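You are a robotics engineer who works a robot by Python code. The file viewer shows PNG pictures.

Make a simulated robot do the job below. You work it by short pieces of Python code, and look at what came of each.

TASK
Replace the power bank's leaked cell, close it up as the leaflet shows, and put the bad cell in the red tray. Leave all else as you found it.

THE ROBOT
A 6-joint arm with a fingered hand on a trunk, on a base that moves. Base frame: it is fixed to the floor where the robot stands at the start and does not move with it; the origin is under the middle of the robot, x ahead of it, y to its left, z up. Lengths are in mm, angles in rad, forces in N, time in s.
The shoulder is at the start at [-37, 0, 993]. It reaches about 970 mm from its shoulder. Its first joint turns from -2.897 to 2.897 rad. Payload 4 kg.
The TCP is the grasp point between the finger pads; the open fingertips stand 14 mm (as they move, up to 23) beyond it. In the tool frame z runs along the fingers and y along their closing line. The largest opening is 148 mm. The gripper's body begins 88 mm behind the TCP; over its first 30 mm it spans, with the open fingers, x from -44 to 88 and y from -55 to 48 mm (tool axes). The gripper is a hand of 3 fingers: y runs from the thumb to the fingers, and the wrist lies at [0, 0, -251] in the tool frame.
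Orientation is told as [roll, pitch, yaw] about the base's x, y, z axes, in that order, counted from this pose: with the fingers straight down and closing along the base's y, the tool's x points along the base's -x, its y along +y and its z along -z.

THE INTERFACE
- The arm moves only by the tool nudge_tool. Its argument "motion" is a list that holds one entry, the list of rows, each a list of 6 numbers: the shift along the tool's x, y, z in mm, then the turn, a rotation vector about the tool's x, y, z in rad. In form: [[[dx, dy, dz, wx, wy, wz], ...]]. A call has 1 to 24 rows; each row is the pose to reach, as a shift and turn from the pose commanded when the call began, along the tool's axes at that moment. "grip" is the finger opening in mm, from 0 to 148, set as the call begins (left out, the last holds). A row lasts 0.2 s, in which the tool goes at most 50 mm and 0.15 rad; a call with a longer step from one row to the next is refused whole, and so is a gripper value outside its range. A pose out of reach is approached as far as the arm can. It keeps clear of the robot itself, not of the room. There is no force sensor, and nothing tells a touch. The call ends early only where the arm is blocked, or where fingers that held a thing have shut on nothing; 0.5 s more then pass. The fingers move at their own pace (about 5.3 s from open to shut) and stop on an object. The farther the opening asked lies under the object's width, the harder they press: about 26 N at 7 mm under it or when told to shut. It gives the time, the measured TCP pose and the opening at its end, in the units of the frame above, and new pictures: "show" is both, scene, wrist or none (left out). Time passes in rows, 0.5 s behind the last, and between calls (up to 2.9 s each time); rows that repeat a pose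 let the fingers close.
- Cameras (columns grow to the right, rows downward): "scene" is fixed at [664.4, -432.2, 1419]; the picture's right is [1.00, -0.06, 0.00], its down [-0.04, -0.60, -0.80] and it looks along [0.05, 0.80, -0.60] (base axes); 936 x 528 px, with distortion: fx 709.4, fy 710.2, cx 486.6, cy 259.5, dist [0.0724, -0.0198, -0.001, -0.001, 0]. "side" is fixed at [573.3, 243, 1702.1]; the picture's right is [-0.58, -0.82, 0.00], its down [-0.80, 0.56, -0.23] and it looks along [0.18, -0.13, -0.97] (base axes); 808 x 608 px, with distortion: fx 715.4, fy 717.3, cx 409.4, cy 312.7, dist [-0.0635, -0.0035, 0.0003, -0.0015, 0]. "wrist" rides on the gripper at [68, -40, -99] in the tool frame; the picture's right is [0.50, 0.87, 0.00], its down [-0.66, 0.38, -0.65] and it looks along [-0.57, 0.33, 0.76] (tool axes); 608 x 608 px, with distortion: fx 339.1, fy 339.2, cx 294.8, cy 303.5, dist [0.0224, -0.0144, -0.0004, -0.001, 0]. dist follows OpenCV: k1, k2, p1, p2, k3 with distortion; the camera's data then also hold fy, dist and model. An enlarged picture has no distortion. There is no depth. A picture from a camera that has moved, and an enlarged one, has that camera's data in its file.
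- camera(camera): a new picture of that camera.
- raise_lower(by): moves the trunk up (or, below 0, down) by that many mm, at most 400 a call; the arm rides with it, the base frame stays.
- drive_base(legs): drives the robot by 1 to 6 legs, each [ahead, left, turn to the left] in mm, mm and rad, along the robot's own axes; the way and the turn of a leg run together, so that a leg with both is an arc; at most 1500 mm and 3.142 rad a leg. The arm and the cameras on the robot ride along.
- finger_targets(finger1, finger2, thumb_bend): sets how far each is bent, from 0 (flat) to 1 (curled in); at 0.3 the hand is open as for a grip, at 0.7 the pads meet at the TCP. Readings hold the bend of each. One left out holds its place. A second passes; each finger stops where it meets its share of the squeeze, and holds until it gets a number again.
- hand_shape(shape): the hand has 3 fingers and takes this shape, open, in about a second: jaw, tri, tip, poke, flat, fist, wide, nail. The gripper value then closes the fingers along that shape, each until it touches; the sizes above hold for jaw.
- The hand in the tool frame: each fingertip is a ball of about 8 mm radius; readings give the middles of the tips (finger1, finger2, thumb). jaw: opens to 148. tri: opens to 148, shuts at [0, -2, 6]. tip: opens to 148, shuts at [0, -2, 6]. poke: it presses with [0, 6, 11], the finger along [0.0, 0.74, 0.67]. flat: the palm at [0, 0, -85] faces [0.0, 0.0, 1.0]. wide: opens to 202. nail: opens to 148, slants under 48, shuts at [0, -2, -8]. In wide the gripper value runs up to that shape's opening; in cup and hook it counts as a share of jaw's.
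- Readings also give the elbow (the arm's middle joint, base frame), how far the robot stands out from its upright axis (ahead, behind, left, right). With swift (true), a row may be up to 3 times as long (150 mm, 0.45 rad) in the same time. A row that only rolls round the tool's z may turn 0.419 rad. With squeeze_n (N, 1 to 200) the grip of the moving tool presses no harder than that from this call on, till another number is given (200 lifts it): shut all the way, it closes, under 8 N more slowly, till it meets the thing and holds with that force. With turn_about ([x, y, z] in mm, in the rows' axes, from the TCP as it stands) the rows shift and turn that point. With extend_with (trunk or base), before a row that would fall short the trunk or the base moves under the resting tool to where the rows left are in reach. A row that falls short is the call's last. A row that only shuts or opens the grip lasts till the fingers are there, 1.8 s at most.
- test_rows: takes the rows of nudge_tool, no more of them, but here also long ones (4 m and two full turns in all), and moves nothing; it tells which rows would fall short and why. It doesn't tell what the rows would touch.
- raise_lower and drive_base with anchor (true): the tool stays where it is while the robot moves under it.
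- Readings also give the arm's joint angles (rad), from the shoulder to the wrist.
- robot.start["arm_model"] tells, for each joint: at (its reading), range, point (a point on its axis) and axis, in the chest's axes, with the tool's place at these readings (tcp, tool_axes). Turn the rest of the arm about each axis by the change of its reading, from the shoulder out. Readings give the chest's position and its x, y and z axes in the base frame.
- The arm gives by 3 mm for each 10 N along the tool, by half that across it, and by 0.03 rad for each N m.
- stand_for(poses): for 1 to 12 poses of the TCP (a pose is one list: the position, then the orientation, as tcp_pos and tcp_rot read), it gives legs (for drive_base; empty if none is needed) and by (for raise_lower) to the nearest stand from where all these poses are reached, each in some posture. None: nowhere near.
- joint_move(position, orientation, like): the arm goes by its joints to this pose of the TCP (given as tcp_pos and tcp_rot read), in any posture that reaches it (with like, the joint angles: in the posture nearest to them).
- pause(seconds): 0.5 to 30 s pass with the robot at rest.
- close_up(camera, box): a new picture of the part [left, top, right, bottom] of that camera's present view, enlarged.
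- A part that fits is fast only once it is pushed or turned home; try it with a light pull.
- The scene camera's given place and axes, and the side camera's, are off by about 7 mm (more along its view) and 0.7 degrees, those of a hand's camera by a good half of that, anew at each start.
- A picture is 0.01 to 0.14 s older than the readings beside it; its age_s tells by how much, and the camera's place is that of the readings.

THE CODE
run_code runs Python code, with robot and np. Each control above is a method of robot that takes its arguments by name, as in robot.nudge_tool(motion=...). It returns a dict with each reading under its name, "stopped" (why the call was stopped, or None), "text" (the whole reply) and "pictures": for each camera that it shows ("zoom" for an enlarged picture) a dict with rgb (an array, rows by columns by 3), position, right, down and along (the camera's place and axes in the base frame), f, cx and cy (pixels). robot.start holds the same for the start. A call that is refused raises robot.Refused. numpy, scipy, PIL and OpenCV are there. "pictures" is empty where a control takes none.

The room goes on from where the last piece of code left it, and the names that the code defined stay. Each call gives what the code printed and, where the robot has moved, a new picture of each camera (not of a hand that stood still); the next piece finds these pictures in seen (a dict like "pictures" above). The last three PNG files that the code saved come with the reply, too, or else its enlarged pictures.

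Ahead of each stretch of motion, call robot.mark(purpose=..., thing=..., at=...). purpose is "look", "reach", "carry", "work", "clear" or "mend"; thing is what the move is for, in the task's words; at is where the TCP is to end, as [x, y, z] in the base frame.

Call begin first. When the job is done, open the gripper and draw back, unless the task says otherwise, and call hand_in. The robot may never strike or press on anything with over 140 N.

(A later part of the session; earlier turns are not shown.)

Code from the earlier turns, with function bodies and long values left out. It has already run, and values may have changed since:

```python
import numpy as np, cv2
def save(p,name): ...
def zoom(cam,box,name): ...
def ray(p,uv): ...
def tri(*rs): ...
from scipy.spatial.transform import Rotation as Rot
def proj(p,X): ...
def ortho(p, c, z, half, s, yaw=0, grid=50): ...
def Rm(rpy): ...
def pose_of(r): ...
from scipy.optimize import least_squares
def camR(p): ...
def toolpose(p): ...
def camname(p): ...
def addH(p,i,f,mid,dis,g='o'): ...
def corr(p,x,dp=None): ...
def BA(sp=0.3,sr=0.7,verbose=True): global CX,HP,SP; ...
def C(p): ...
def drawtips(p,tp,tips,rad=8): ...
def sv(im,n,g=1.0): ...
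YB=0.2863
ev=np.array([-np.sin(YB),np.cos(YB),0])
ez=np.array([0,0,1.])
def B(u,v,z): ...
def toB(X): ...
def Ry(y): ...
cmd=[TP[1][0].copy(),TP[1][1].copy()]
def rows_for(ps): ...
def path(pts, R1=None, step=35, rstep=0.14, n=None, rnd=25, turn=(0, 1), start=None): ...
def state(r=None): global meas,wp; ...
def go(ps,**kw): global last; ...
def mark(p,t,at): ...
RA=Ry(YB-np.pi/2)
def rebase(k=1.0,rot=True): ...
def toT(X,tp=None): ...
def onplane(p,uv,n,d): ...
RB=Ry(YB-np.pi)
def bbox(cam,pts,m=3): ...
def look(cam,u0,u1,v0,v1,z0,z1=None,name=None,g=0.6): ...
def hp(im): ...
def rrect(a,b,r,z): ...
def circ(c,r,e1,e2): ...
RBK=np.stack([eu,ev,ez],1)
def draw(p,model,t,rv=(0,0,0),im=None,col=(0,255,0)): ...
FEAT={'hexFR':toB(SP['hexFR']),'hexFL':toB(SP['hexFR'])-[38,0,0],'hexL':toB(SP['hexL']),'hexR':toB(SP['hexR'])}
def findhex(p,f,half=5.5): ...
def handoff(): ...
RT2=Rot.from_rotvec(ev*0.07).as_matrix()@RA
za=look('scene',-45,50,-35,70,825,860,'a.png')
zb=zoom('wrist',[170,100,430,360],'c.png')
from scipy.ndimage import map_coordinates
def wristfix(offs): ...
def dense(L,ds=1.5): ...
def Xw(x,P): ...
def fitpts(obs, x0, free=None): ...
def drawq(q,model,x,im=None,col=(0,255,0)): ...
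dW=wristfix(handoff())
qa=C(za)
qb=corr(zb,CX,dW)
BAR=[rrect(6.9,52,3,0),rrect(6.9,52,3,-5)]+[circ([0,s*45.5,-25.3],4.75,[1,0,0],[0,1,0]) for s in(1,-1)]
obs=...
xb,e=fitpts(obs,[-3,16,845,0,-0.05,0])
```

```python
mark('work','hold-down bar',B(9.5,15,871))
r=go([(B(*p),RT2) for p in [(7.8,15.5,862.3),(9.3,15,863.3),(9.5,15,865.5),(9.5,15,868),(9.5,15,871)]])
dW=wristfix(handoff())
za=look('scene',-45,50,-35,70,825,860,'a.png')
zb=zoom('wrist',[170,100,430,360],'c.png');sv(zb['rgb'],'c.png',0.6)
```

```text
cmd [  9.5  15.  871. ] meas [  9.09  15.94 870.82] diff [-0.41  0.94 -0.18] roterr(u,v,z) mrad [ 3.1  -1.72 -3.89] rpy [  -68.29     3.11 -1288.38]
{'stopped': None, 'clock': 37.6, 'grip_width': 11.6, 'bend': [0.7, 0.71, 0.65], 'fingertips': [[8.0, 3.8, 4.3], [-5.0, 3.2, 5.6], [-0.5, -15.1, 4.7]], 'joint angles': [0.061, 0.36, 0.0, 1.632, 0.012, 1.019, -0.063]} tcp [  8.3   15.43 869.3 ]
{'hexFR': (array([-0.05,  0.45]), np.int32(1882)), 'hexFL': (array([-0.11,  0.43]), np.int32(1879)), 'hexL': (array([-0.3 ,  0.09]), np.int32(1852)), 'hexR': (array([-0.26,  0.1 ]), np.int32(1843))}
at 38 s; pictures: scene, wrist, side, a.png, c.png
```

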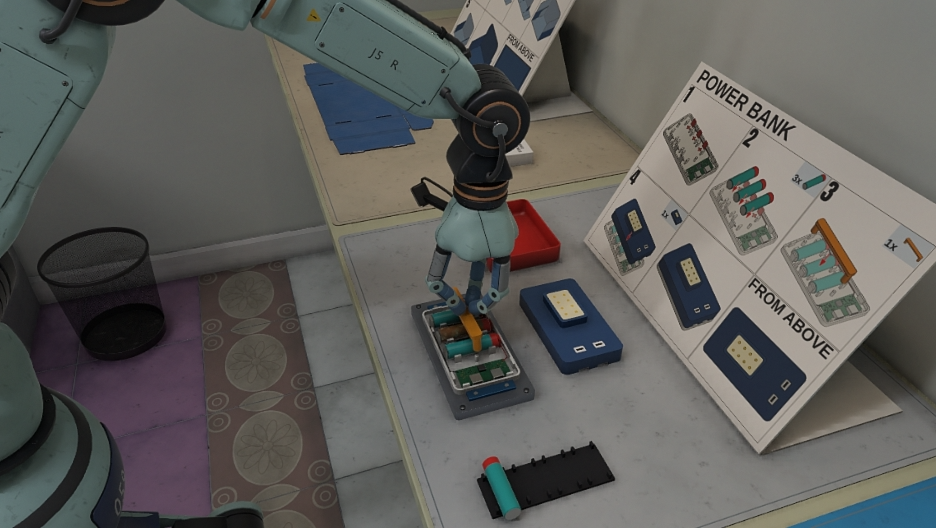

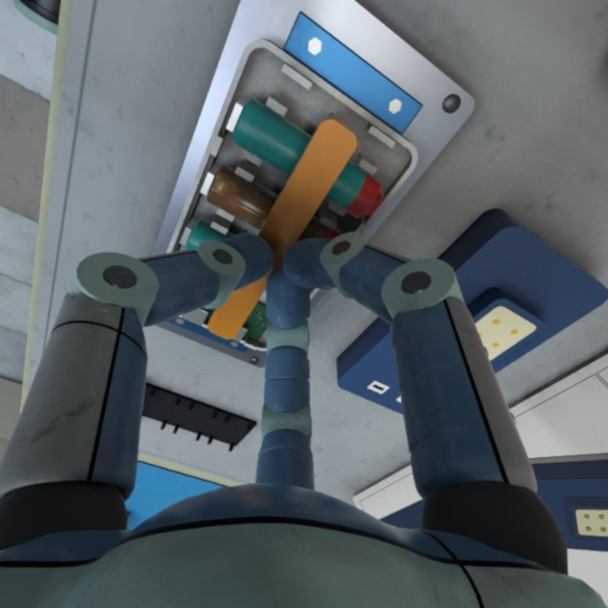

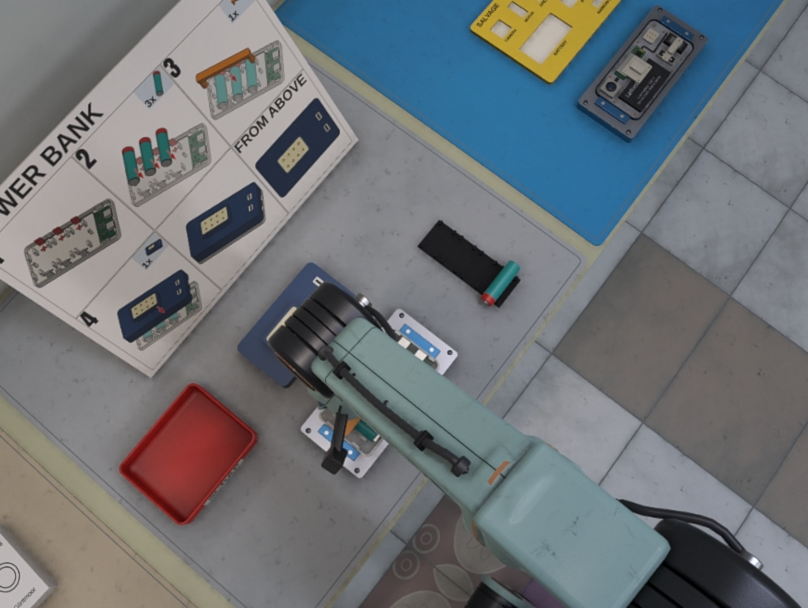

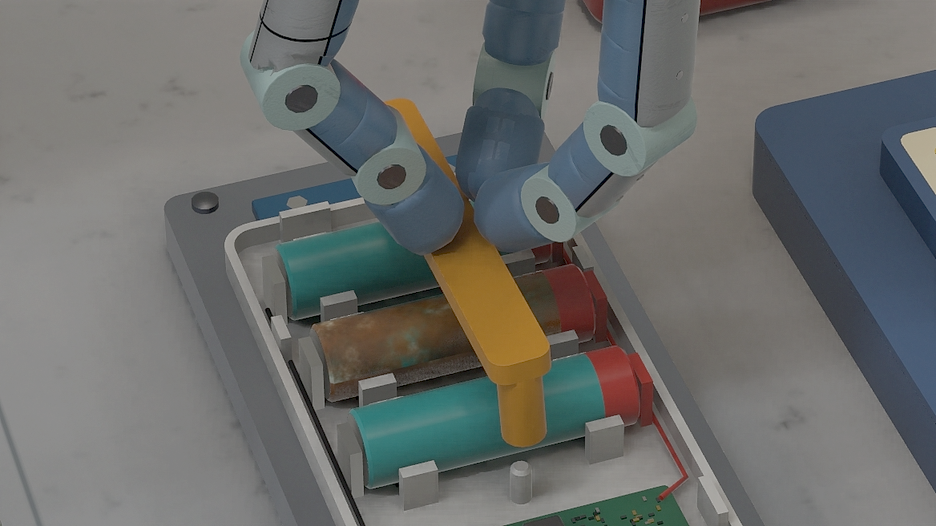

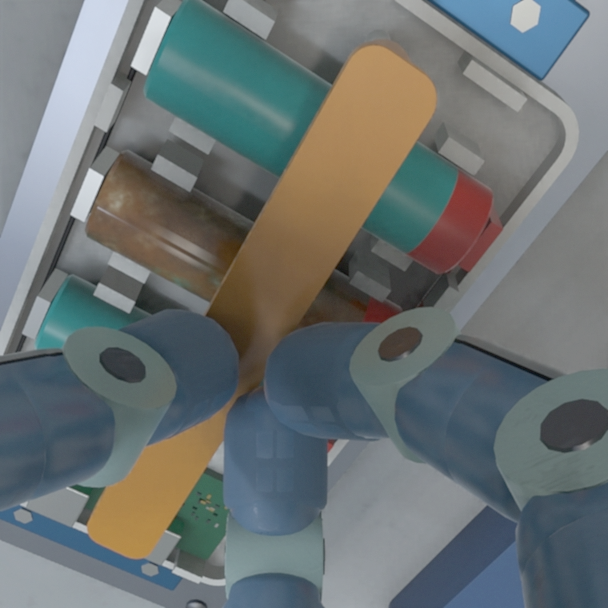

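```python
def snap(q,model_vis,x,rad=5,occl=None):
    # edge points near the drawn outline: strongest colour step along the normal
    im=cv2.GaussianBlur((255*(q['rgb']/255.)**0.6).astype(np.float32),(0,0),0.8);obs=[];h,w=im.shape[:2]
    for L,sel in model_vis:
        P,P2=dense(L);k=sel(P);P=P[k];P2=P2[k];a=proj(q,Xw(x,P));d=proj(q,Xw(x,P2))-a;n=np.stack([-d[:,1],d[:,0]],1);n/=np.linalg.norm(n,axis=1)[:,None]+1e-9
        t=np.arange(-rad,rad+.01,0.25);uvs=[]
        for ai,ni in zip(a,n):
            if not(rad<ai[0]<w-rad and rad<ai[1]<h-rad):continue
            S=ai+t[:,None]*ni;c=np.stack([map_coordinates(im[...,j],[S[:,1],S[:,0]],order=1) for j in range(3)],1)
            g=np.linalg.norm(c[6:]-c[:-6],axis=1);i=np.argmax(g)
            if g[i]>6:uvs.append(S[i+3])
        obs.append((q,L,uvs))
    return obs
def fitbar(qa,qb,x):
    for rad in(9,5,3):
        obs=snap(qa,[(BAR[0],lambda P:((P[:,1]<-18)&(P[:,0]>-5))|((P[:,1]>40)&(P[:,0]>2))),(BAR[1],lambda P:(P[:,1]<-18)&(P[:,0]<-5)),(BAR[3],lambda P:P[:,1]<-46.5)],x,rad)
        obs+=snap(qb,[(BAR[0],lambda P:((P[:,1]>18)|(P[:,1]<-35)))],x,rad)
        x,e=fitpts(obs,x)
    print('bar',x[:3],x[3:]*1000,'med',np.median(abs(e)),len(e));return x
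qa=C(za);qb=corr(zb,CX,dW)
obs=[(qa,BAR[0],[(400,99),(525,359),(520,292),(435,141)]),(qa,BAR[1],[(525,378),(460,323)]),(qa,BAR[3],[(524,446),(545,434),(503,437)]),
(qb,BAR[0],[(408,60),(323,105),(268,208),(360,232),(397,168),(115,552),(173,513),(110,474)])]
xb,e=fitpts(obs,[-1,16,852,0,-0.05,0]);xb=fitbar(qa,qb,xb)
sv(drawq(qa,BAR,xb),'a.png');sv(drawq(qb,BAR,xb),'b.png')
zpin=look('scene',-15,15,-45,-15,808,835,'c.png')
```

```text
bar [ -0.78  17.18 851.71] [-74.68 -75.49  -3.48] med 0.21804728282887645 155
at 38 s; pictures: a.png, b.png, c.png
```

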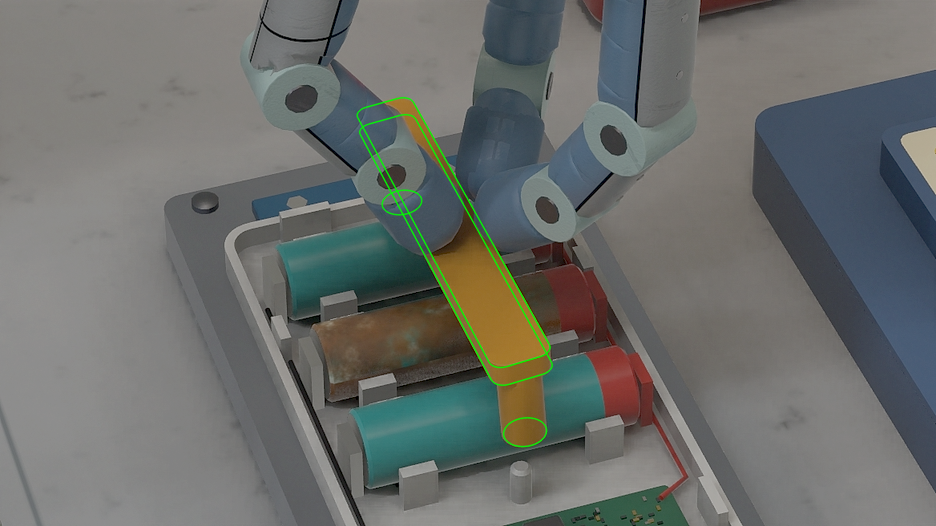

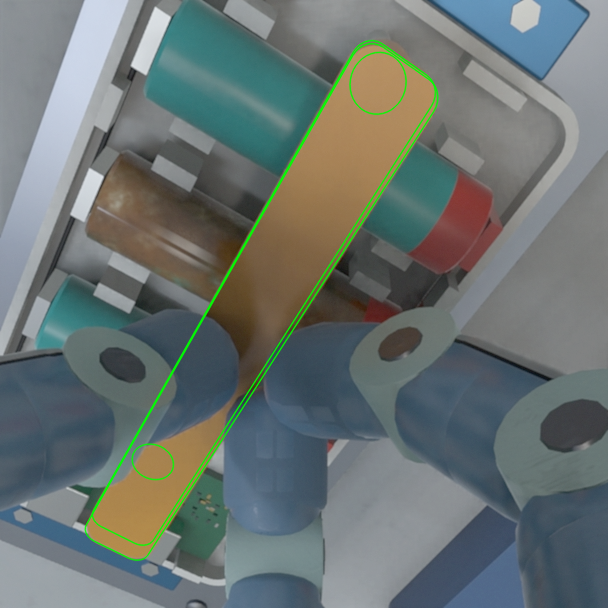

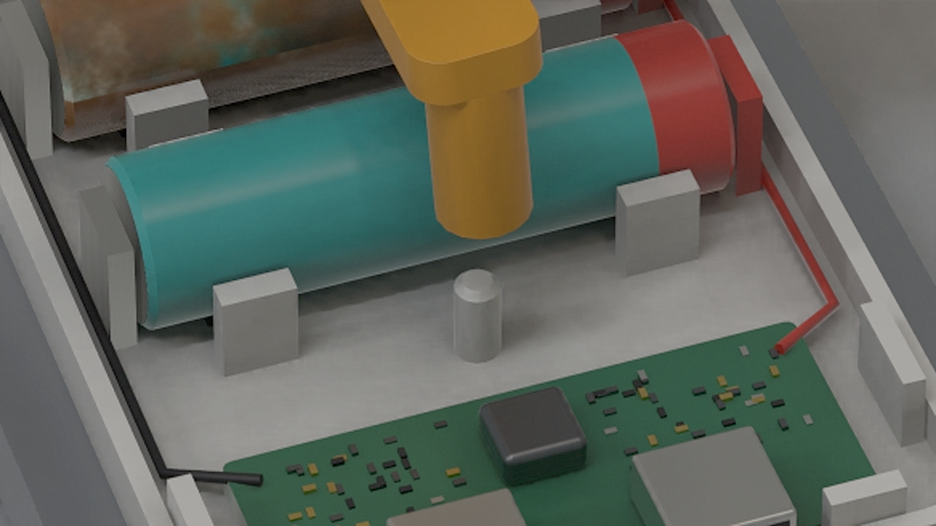

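```python
def hand_for(x_now,x_goal,base=None):
    t,R=base or cmd
    Rn=RBK@Rot.from_rotvec(x_now[3:6]).as_matrix();Rg=RBK@Rot.from_rotvec(np.array(x_goal[3:6],float)).as_matrix();D=Rg@Rn.T
    return B(*x_goal[:3])+D@(t-B(*x_now[:3])),D@R
t1,R1=hand_for(xb,[0,17,872,0,0,0]);t2,_=hand_for(xb,[0,175,872,0,0,0]);t3,_=hand_for(xb,[0,175,823.5,0,0,0])
mark('carry','hold-down bar',t3-2*ez)
ps=path([t1,t2,t3],R1,step=24,rnd=12,turn=(0.05,0.6));print(len(ps))
r=go(ps)
za=look('scene',-45,50,115,230,796,840,'a.png')
zb=zoom('wrist',[170,100,430,360],'x.png')
xb=fitbar(C(za),C(zb),np.array([0,175,823.5,0,0,0]))
zdi=look('side',-45,45,-40,78,815,830,'b.png',0.8)
sv(drawq(C(za),BAR,xb),'a.png');sv(drawq(C(zb),BAR,xb),'c.png')
```

```text
12
cmd [ 11.71 171.46 841.74] meas [ 12.79 172.2  841.05] diff [ 1.08  0.75 -0.69] roterr(u,v,z) mrad [ 0.21 -2.48 -6.13] rpy [ -143.01    74.95 -1289.79]
{'stopped': None, 'clock': 40.3, 'grip_width': 11.6, 'bend': [0.7, 0.71, 0.65], 'fingertips': [[8.0, 3.8, 4.3], [-5.0, 3.2, 5.6], [-0.5, -15.1, 4.7]], 'joint angles': [-0.202, 0.483, 0.0, 1.518, 0.068, 1.072, 0.166]} tcp [ 12.86 172.23 841.2 ]
bar [  1.86 175.48 824.49] [  5.71 -10.77  18.12] med 0.17454450954779369 154
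at 40 s; pictures: scene, wrist, side, b.png, a.png, c.png
```

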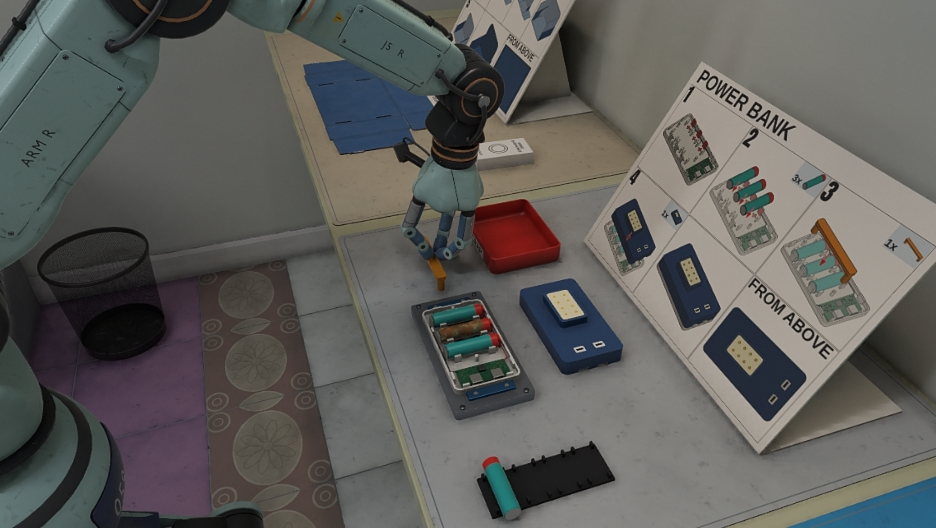

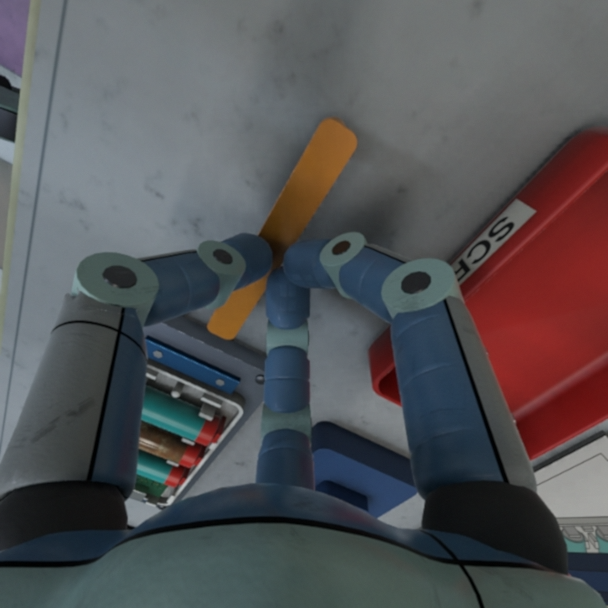

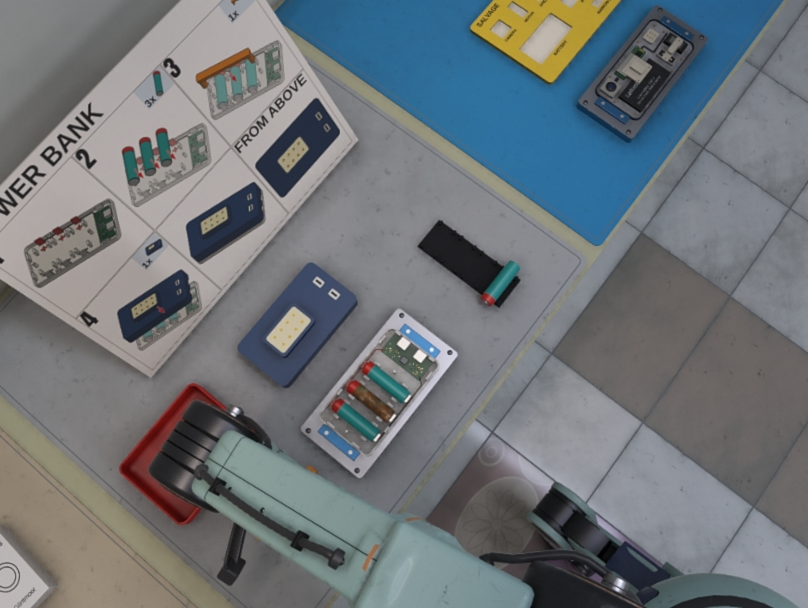

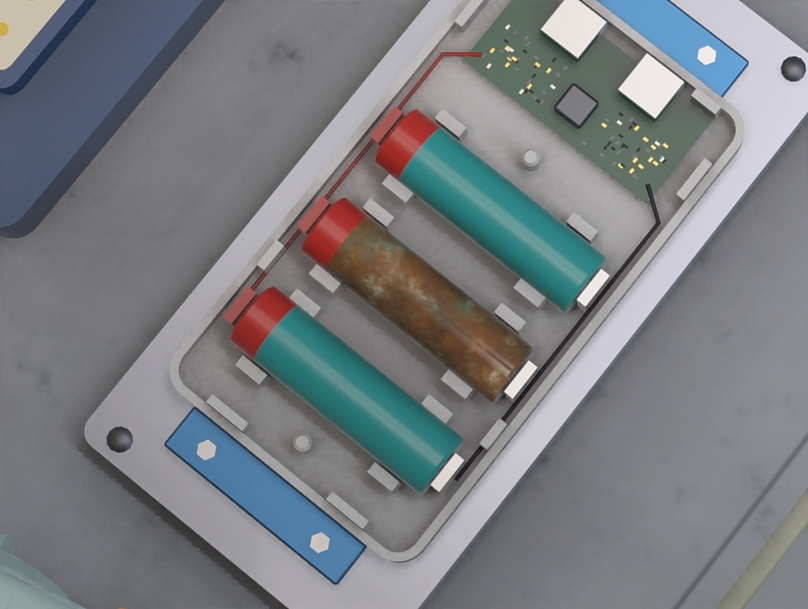

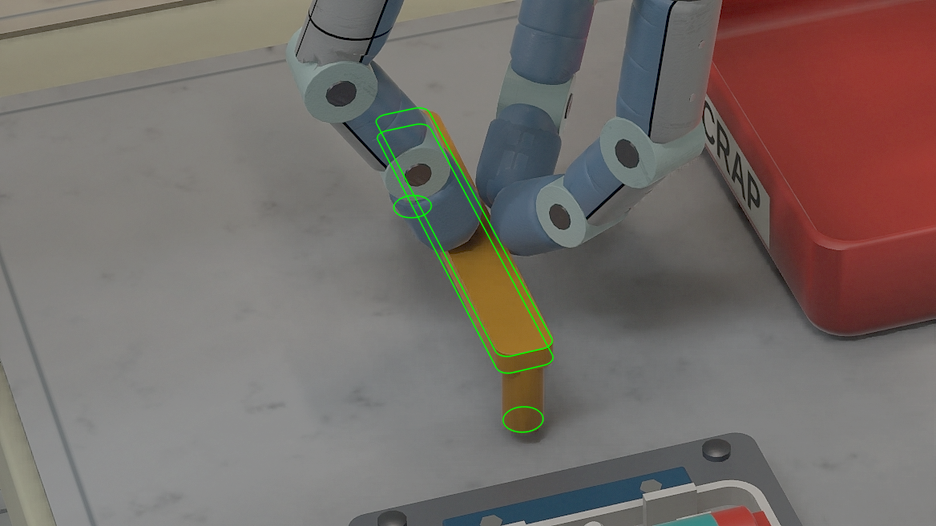

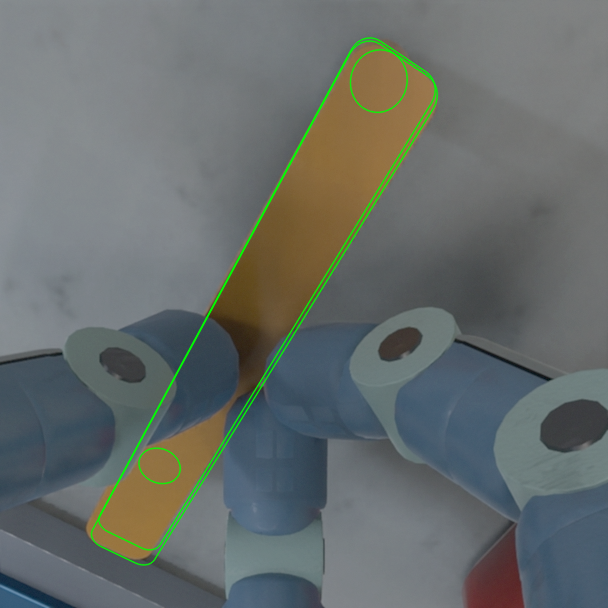

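```python
t=cmd[0].copy();R=cmd[1].copy()
r=go([(t-1.8*ez,R),(t-3.0*ez,R)])
mark('clear','hold-down bar',t-3*ez)
r=go([(t-3.0*ez,R)],grip=28)
za=look('scene',-45,50,115,230,796,840,'a.png')
zsi=look('scene',-42,42,-35,72,812,830)
sv(ortho(C(zdi),B(0,16,0),820,(50,65),7,YB,10),'b.png',0.8)
for n,a,b in [('pin',(477,279),(531,157)),('postL',(253,287),(582,225)),('postR',(656,186),(450,122))]:
    X,e=tri(ray(C(zpin),a),ray(C(zdi),b));print(n,toB(X),e[0])
print('far pin',toB(onplane(zdi,(301.5,443),ez,819.3)))
sv(zsi['rgb'],'c.png',0.6)
```

```text
cmd [ 11.71 171.46 838.74] meas [ 11.13 171.86 838.94] diff [-0.59  0.41  0.19] roterr(u,v,z) mrad [-0.8  -3.35 -6.56] rpy [ -142.14    73.95 -1290.15]
{'stopped': None, 'clock': 41.2, 'grip_width': 11.6, 'bend': [0.7, 0.71, 0.65], 'fingertips': [[8.0, 3.8, 4.3], [-5.0, 3.2, 5.6], [-0.5, -15.1, 4.7]], 'joint angles': [-0.202, 0.483, 0.0, 1.525, 0.068, 1.063, 0.164]} tcp [ 13.1  171.63 838.1 ]
cmd [ 11.71 171.46 838.74] meas [ 11.15 171.96 839.03] diff [-0.56  0.5   0.29] roterr(u,v,z) mrad [-0.83 -3.24 -6.4 ] rpy [ -142.25    73.92 -1290.  ]
{'stopped': None, 'clock': 42.1, 'grip_width': 27.1, 'bend': [0.63, 0.62, 0.63], 'fingertips': [[19.4, 11.0, 5.7], [-19.1, 11.0, 6.1], [0.7, -22.6, 5.8]], 'joint angles': [-0.202, 0.483, 0.0, 1.525, 0.068, 1.063, 0.166]} tcp [ 13.13 171.73 838.1 ]
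pin [ -0.26 -30.12 819.99] 0.2459356706492081
postL [-22.18 -24.27 820.64] 0.06174911559417494
postR [ 21.82 -24.06 820.72] 0.02431098881978623
far pin [ -0.35  64.26 819.3 ]
at 42 s; pictures: scene, wrist, side, a.png, b.png, c.png
```

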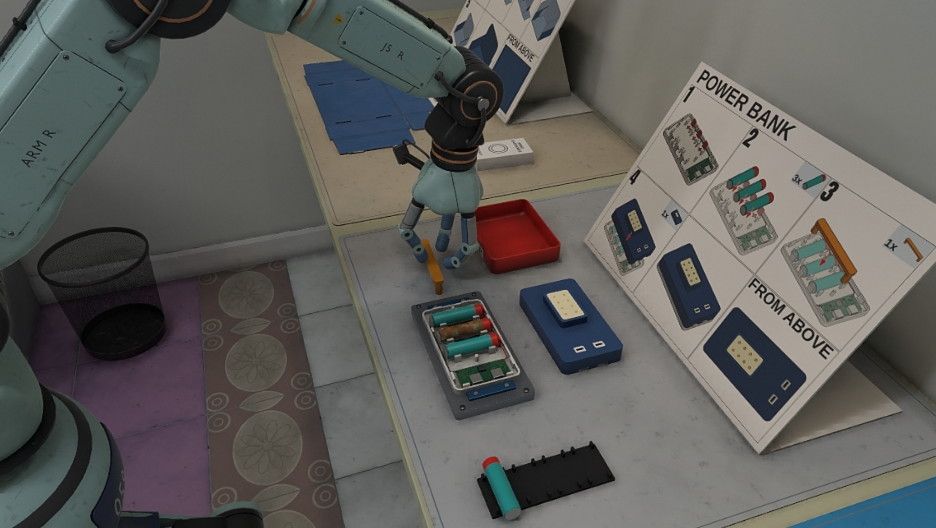

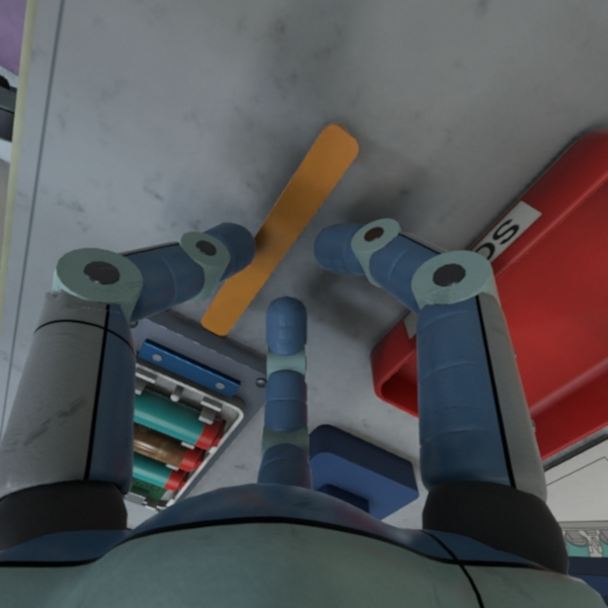

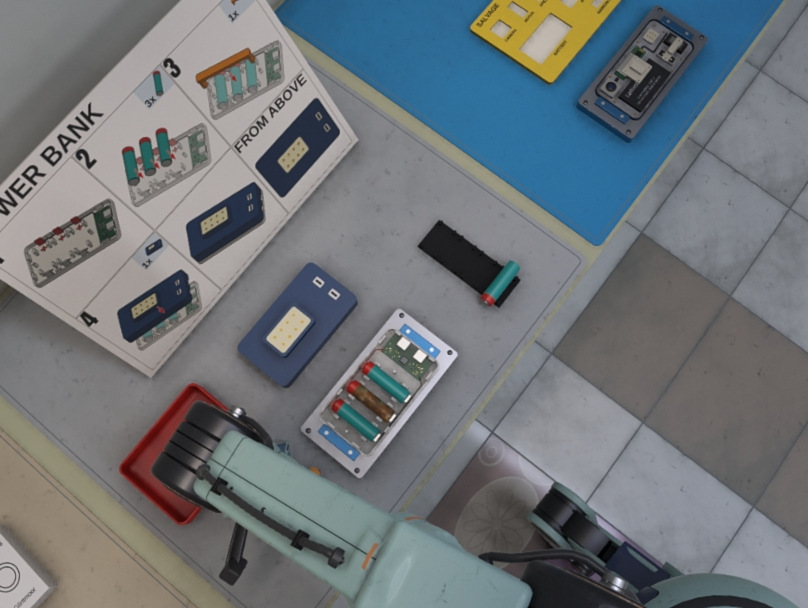

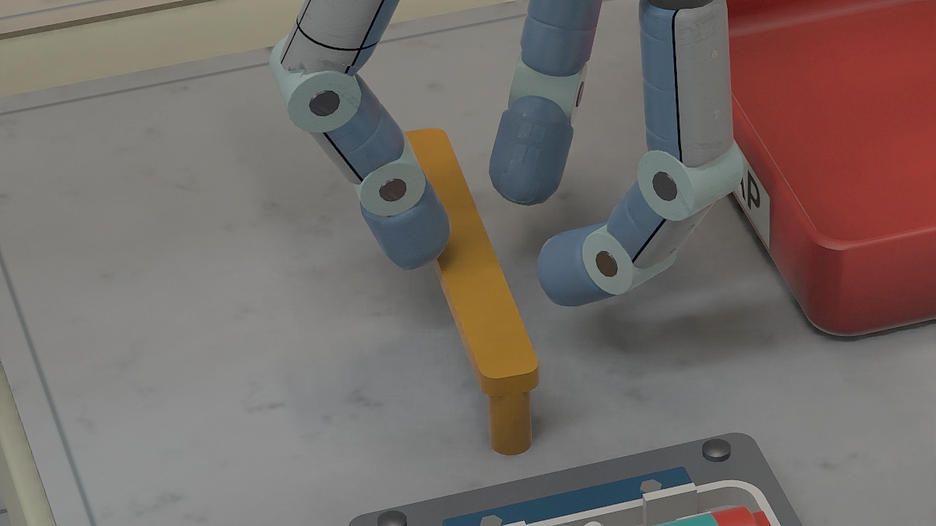

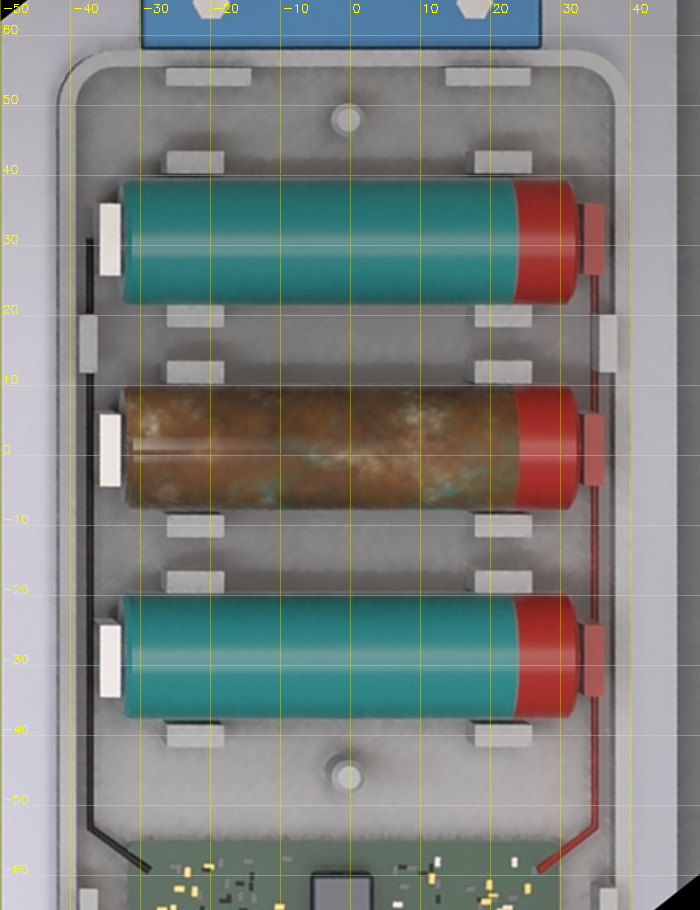

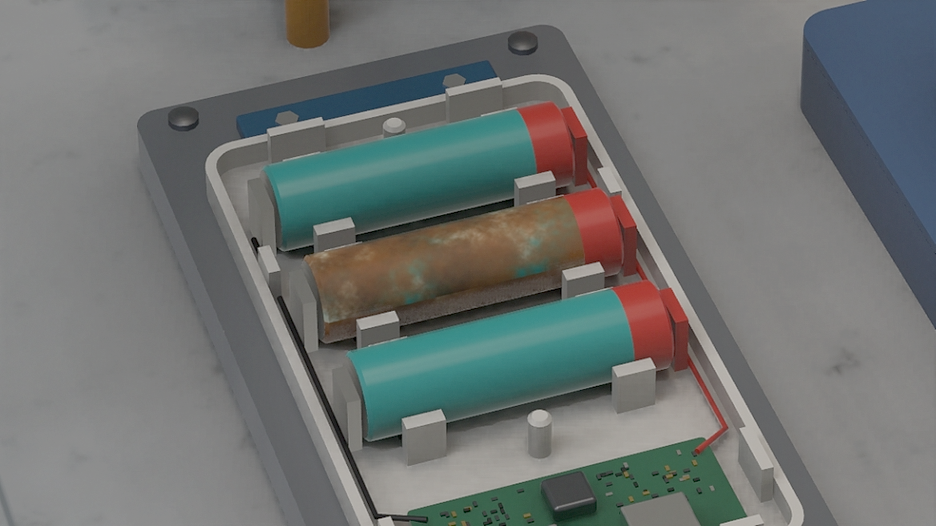

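```python
BAR=[rrect(6.9,52,3,0),rrect(6.9,52,3,-5)]+[circ([0,s*47,-24.0],4.75,[1,0,0],[0,1,0]) for s in(1,-1)]
obs=[(C(za),BAR[0],[(425,129),(510,375),(500,268),(460,168),(522,323)]),(C(za),BAR[1],[(510,391),(455,320)]),(C(za),BAR[3],[(511,454),(531,444),(492,445)])]
xs,e=fitpts(obs,[0,175,820,0,0,0],free=[0,1,4,5]);print(xs[:3],xs[3:]*1000,e)
assert abs(xs[4])<0.1
t=cmd[0].copy()
mark('reach','leaked cell',B(0,8.6,841))
ps=path([t+38*ez,B(0,8.6,878),B(0,8.6,856)],RB,rnd=18,turn=(0.1,0.97));print(len(ps))
r=go(ps)
r=robot.finger_targets(finger1=0.675,finger2=0.675,thumb_bend=0.62);state(r)
dW=wristfix(handoff());print(dW)
za=look('scene',-45,50,-35,70,820,855,'a.png')
zb=zoom('wrist',[170,100,430,360],'c.png');sv(zb['rgb'],'c.png',0.6)
```

```text
[  1.4  173.38 820.  ] [  0.   -11.64 -57.36] [-0.47 -0.05 -0.02  0.01 -0.04 -0.26 -0.01  0.    0.07  0.01]
16
cmd [  0.    8.6 856. ] meas [ -1.    10.08 856.52] diff [-1.    1.48  0.52] roterr(u,v,z) mrad [-2.16  2.03 -2.03] rpy [    2.16    -2.02 -2857.33]
{'stopped': None, 'clock': 45.8, 'grip_width': 27.1, 'bend': [0.63, 0.62, 0.63], 'fingertips': [[19.4, 11.0, 5.7], [-19.1, 11.0, 6.1], [0.7, -22.6, 5.8]], 'joint angles': [0.075, 0.321, 0.0, 1.745, 0.016, 0.876, 1.491]} tcp [  0.16  10.11 855.7 ]
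cmd [  0.    8.6 856. ] meas [ -1.06  10.24 856.8 ] diff [-1.06  1.64  0.8 ] roterr(u,v,z) mrad [-2.33  1.63 -1.  ] rpy [    2.33    -1.63 -2856.29]
{'stopped': None, 'clock': 46.8, 'grip_width': 16.6, 'bend': [0.67, 0.66, 0.63], 'fingertips': [[11.7, 7.2, 6.6], [-12.6, 6.8, 5.6], [-0.4, -23.0, 6.4]], 'joint angles': [0.073, 0.321, 0.0, 1.745, 0.016, 0.876, 1.491]} tcp [  0.09  10.24 856.  ]
{'hexFR': (array([-1.62,  0.3 ]), np.int32(1897)), 'hexFL': (array([-1.69,  0.32]), np.int32(1882))}
[ 1.2   0.18 -0.3   0.15 -1.59 -0.11]
at 47 s; pictures: scene, wrist, side, a.png, c.png
```

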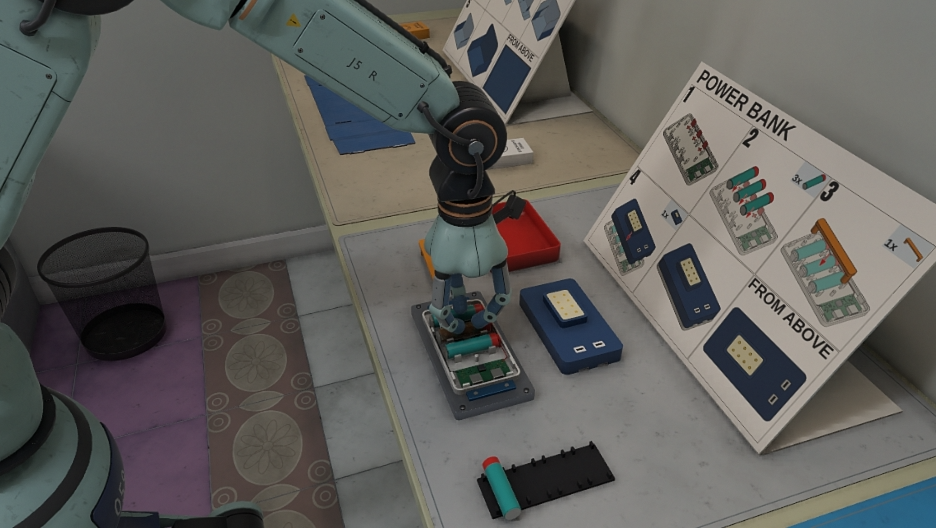

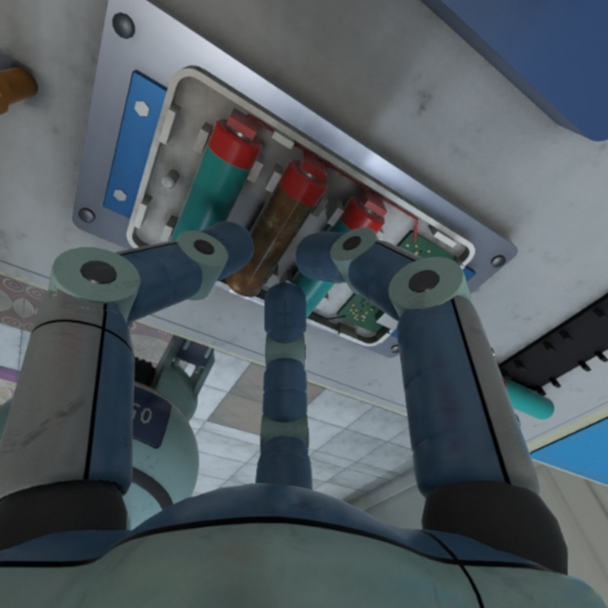

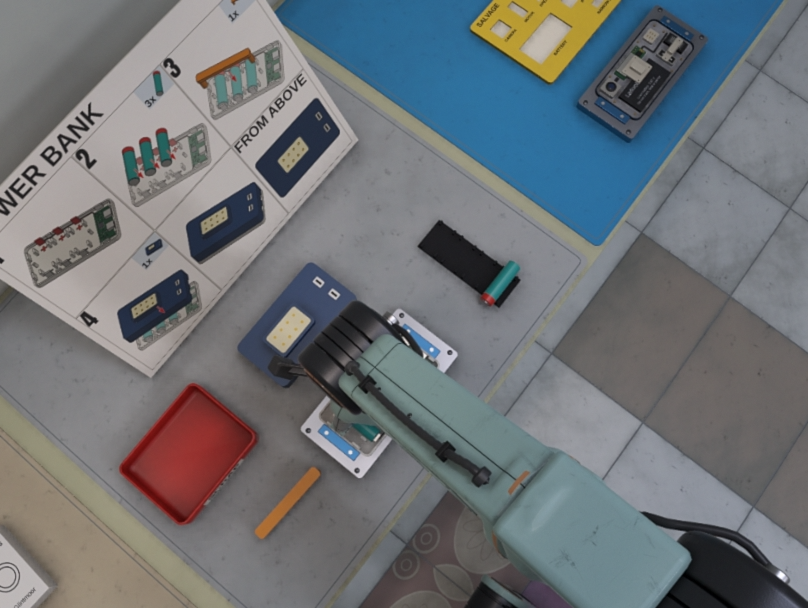

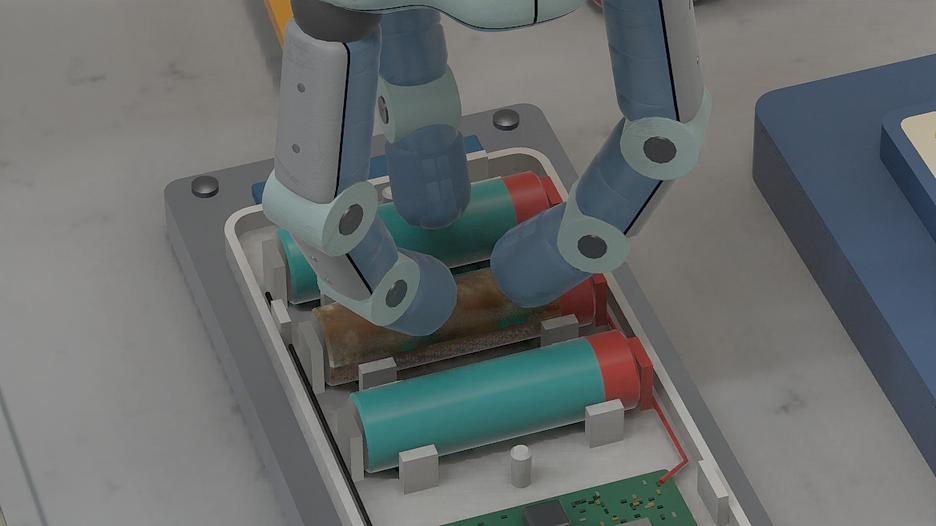

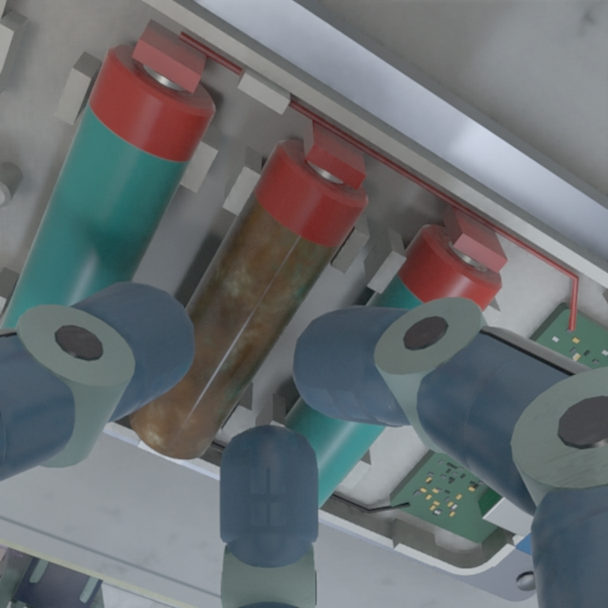

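```python
mark('reach','leaked cell',B(0,8.6,840))
r=go([(B(0,7.3,851),RB),(B(0,7,845),RB),(B(0,7,841),RB),(B(0,7,839),RB)],squeeze_n=200)
za=look('scene',-45,50,-35,70,820,855,'a.png')
r=robot.finger_targets(finger1=0.74,finger2=0.74,thumb_bend=0.70);state(r)
dW=wristfix(handoff());print(dW)
za=look('scene',-45,50,-35,70,820,855,'b.png')
zb=zoom('wrist',[170,100,430,360],'c.png');sv(zb['rgb'],'c.png',0.6)
```

```text
cmd [ -0.   7. 839.] meas [ -1.08   7.83 839.13] diff [-1.08  0.83  0.13] roterr(u,v,z) mrad [-2.49  0.48 -0.21] rpy [    2.49    -0.48 -2855.5 ]
{'stopped': None, 'clock': 47.8, 'grip_width': 16.5, 'bend': [0.67, 0.67, 0.62], 'fingertips': [[11.5, 6.2, 5.7], [-12.1, 6.3, 6.3], [-0.4, -23.0, 6.4]], 'joint angles': [0.077, 0.346, 0.0, 1.759, 0.017, 0.838, 1.487]} tcp [ -0.49   8.95 839.9 ]
cmd [ -0.   7. 839.] meas [  0.39  11.26 842.78] diff [0.39 4.26 3.78] roterr(u,v,z) mrad [1.13 0.39 0.47] rpy [   -1.13    -0.39 -2854.83]
{'stopped': None, 'clock': 49.1, 'grip_width': 11.3, 'bend': [0.7, 0.7, 0.7], 'fingertips': [[5.2, 8.1, 4.8], [-5.8, 7.8, 4.1], [0.5, -16.8, 10.3]], 'joint angles': [0.075, 0.342, 0.0, 1.758, 0.024, 0.843, 1.484]} tcp [  0.04  11.82 842.4 ]
{'hexFR': (array([ 0.19, -0.2 ]), np.int32(1877)), 'hexFL': (array([ 0.31, -0.25]), np.int32(1846)), 'hexR': (array([0.19, 0.07]), np.int32(1852))}
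[-0.07  0.09  0.24  0.15  0.45 -0.14]
at 49 s; pictures: scene, wrist, side, a.png, b.png, c.png
```

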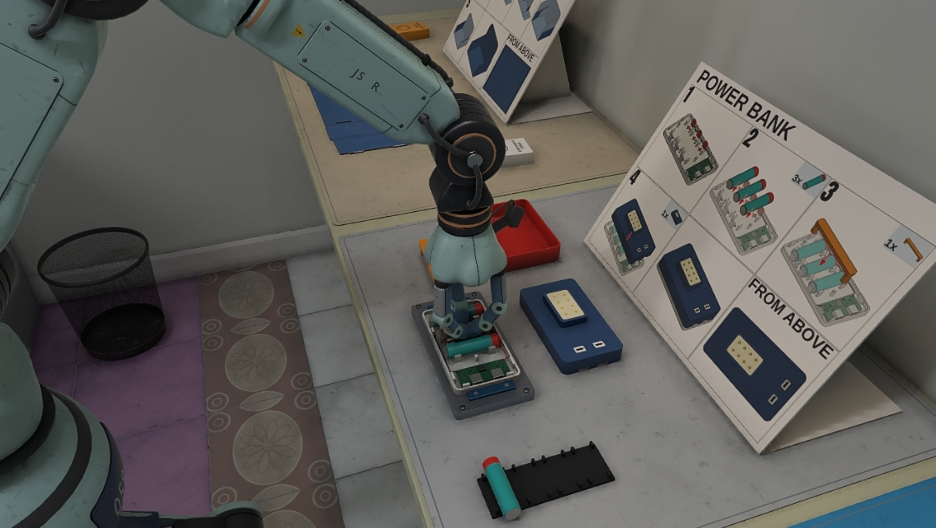

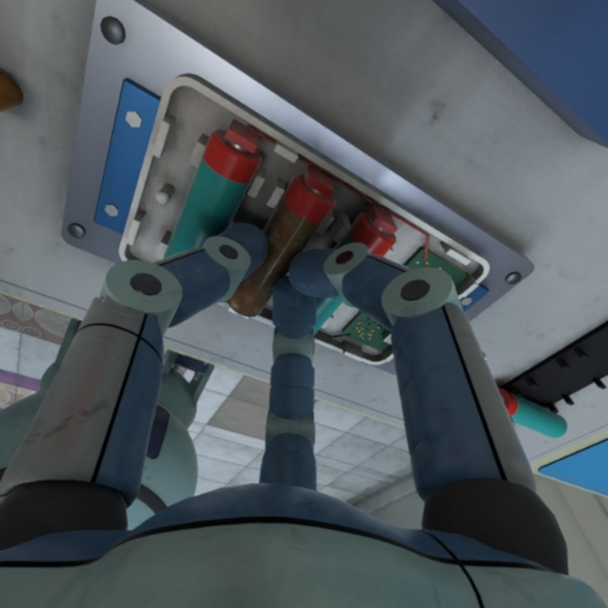

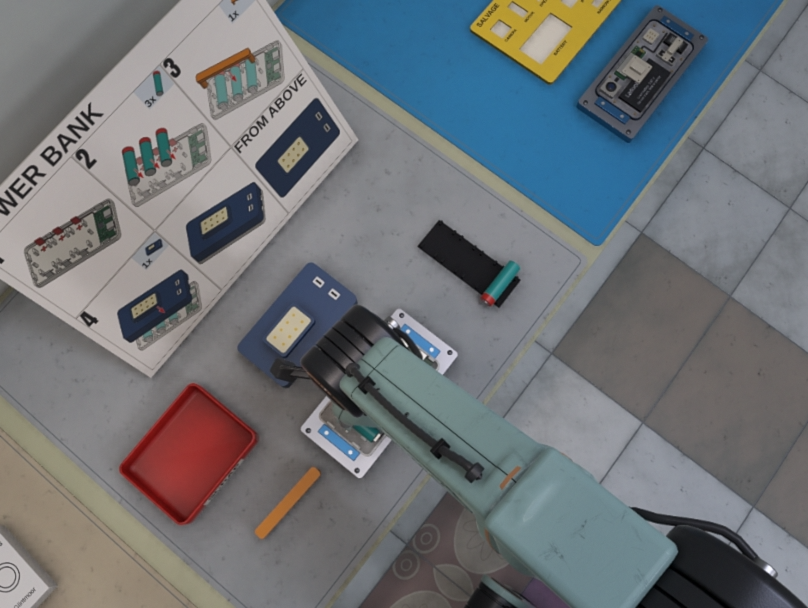

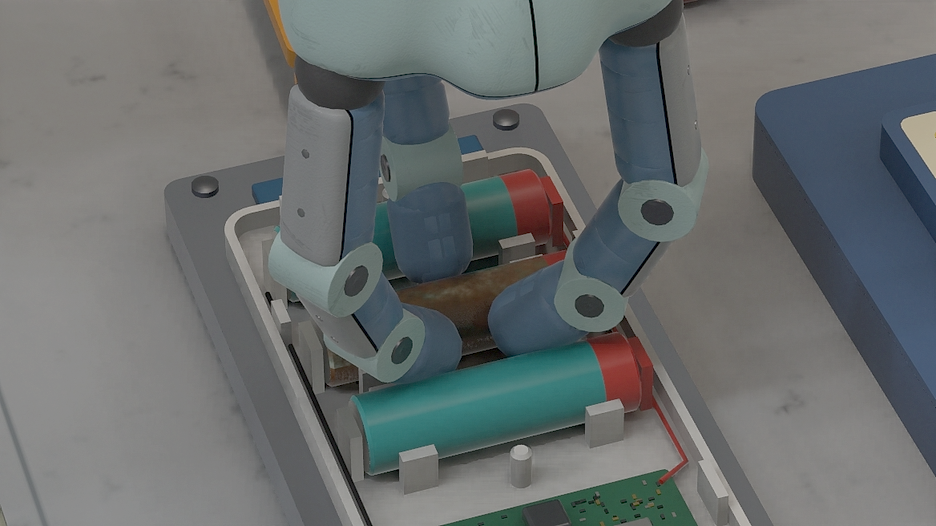

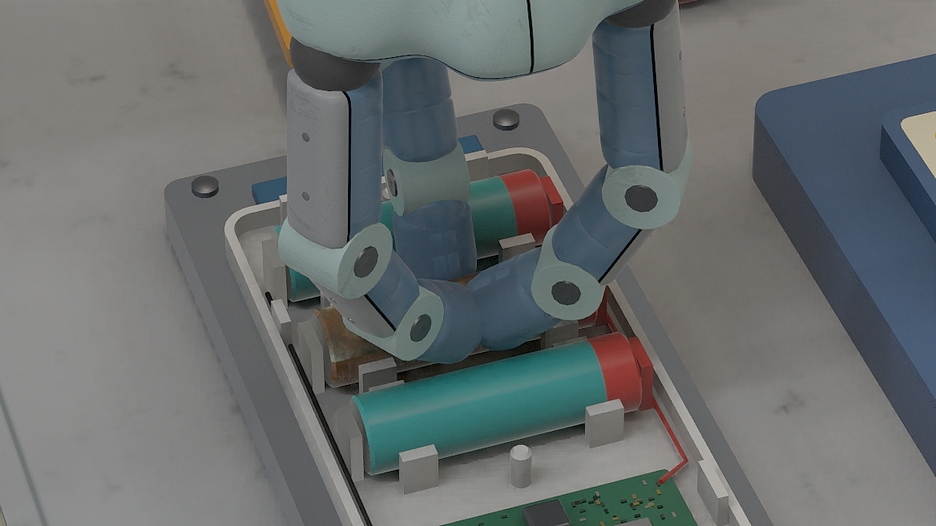

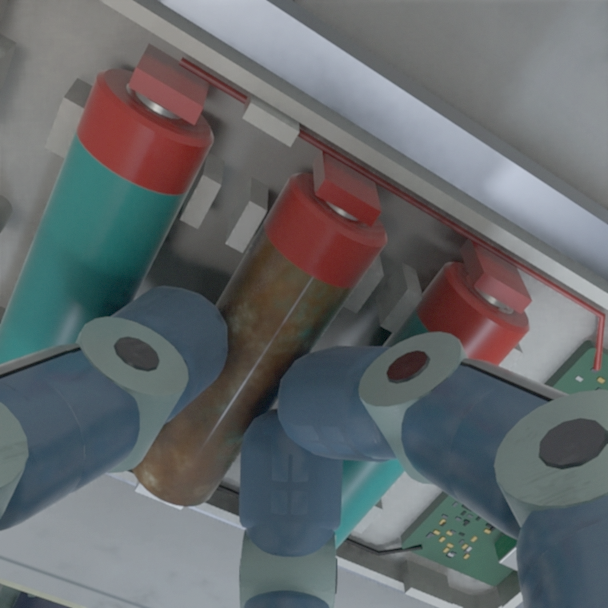

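```python
mark('mend','leaked cell',B(0,8.6,837))
r=robot.finger_targets(finger1=0.675,finger2=0.675,thumb_bend=0.625);state(r)
r=go([(B(0,7.6,837.3),RB),(B(0,7.8,835.8),RB)])
za=look('scene',-45,50,-35,70,820,855,'a.png')
zb=zoom('wrist',[170,100,430,360],'c.png');sv(zb['rgb'],'c.png',0.6)
dW=wristfix(handoff());print(dW)
```

```text
cmd [ -0.   7. 839.] meas [ -1.16   7.18 845.92] diff [-1.16  0.18  6.92] roterr(u,v,z) mrad [-1.07 -1.76 -1.29] rpy [    1.07     1.77 -2856.58]
{'stopped': None, 'clock': 50.4, 'grip_width': 26.7, 'bend': [0.71, 0.66, 0.6], 'fingertips': [[-0.2, 13.4, 3.0], [-12.4, 11.0, 3.8], [-0.5, -28.6, 7.2]], 'joint angles': [0.079, 0.34, 0.0, 1.752, 0.019, 0.846, 1.484]} tcp [ -0.05   7.26 845.6 ]
cmd [  0.    7.8 835.8] meas [  1.45   5.8  842.78] diff [ 1.45 -2.    6.98] roterr(u,v,z) mrad [ 4.08 -3.81  1.13] rpy [   -4.08     3.81 -2854.17]
{'stopped': None, 'clock': 51.3, 'grip_width': 22.3, 'bend': [0.69, 0.7, 0.6], 'fingertips': [[9.3, 8.6, 3.4], [-8.0, 8.1, 3.5], [-0.3, -28.1, 6.9]], 'joint angles': [0.084, 0.342, 0.0, 1.758, 0.028, 0.838, 1.473]} tcp [  0.15   5.11 841.6 ]
{'hexFR': (array([ 0.5 , -0.31]), np.int32(1883)), 'hexFL': (array([ 0.42, -0.38]), np.int32(1854))}
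[-0.54  0.13 -0.11  0.16  0.44 -0.61]
at 51 s; pictures: scene, wrist, side, a.png, c.png
```

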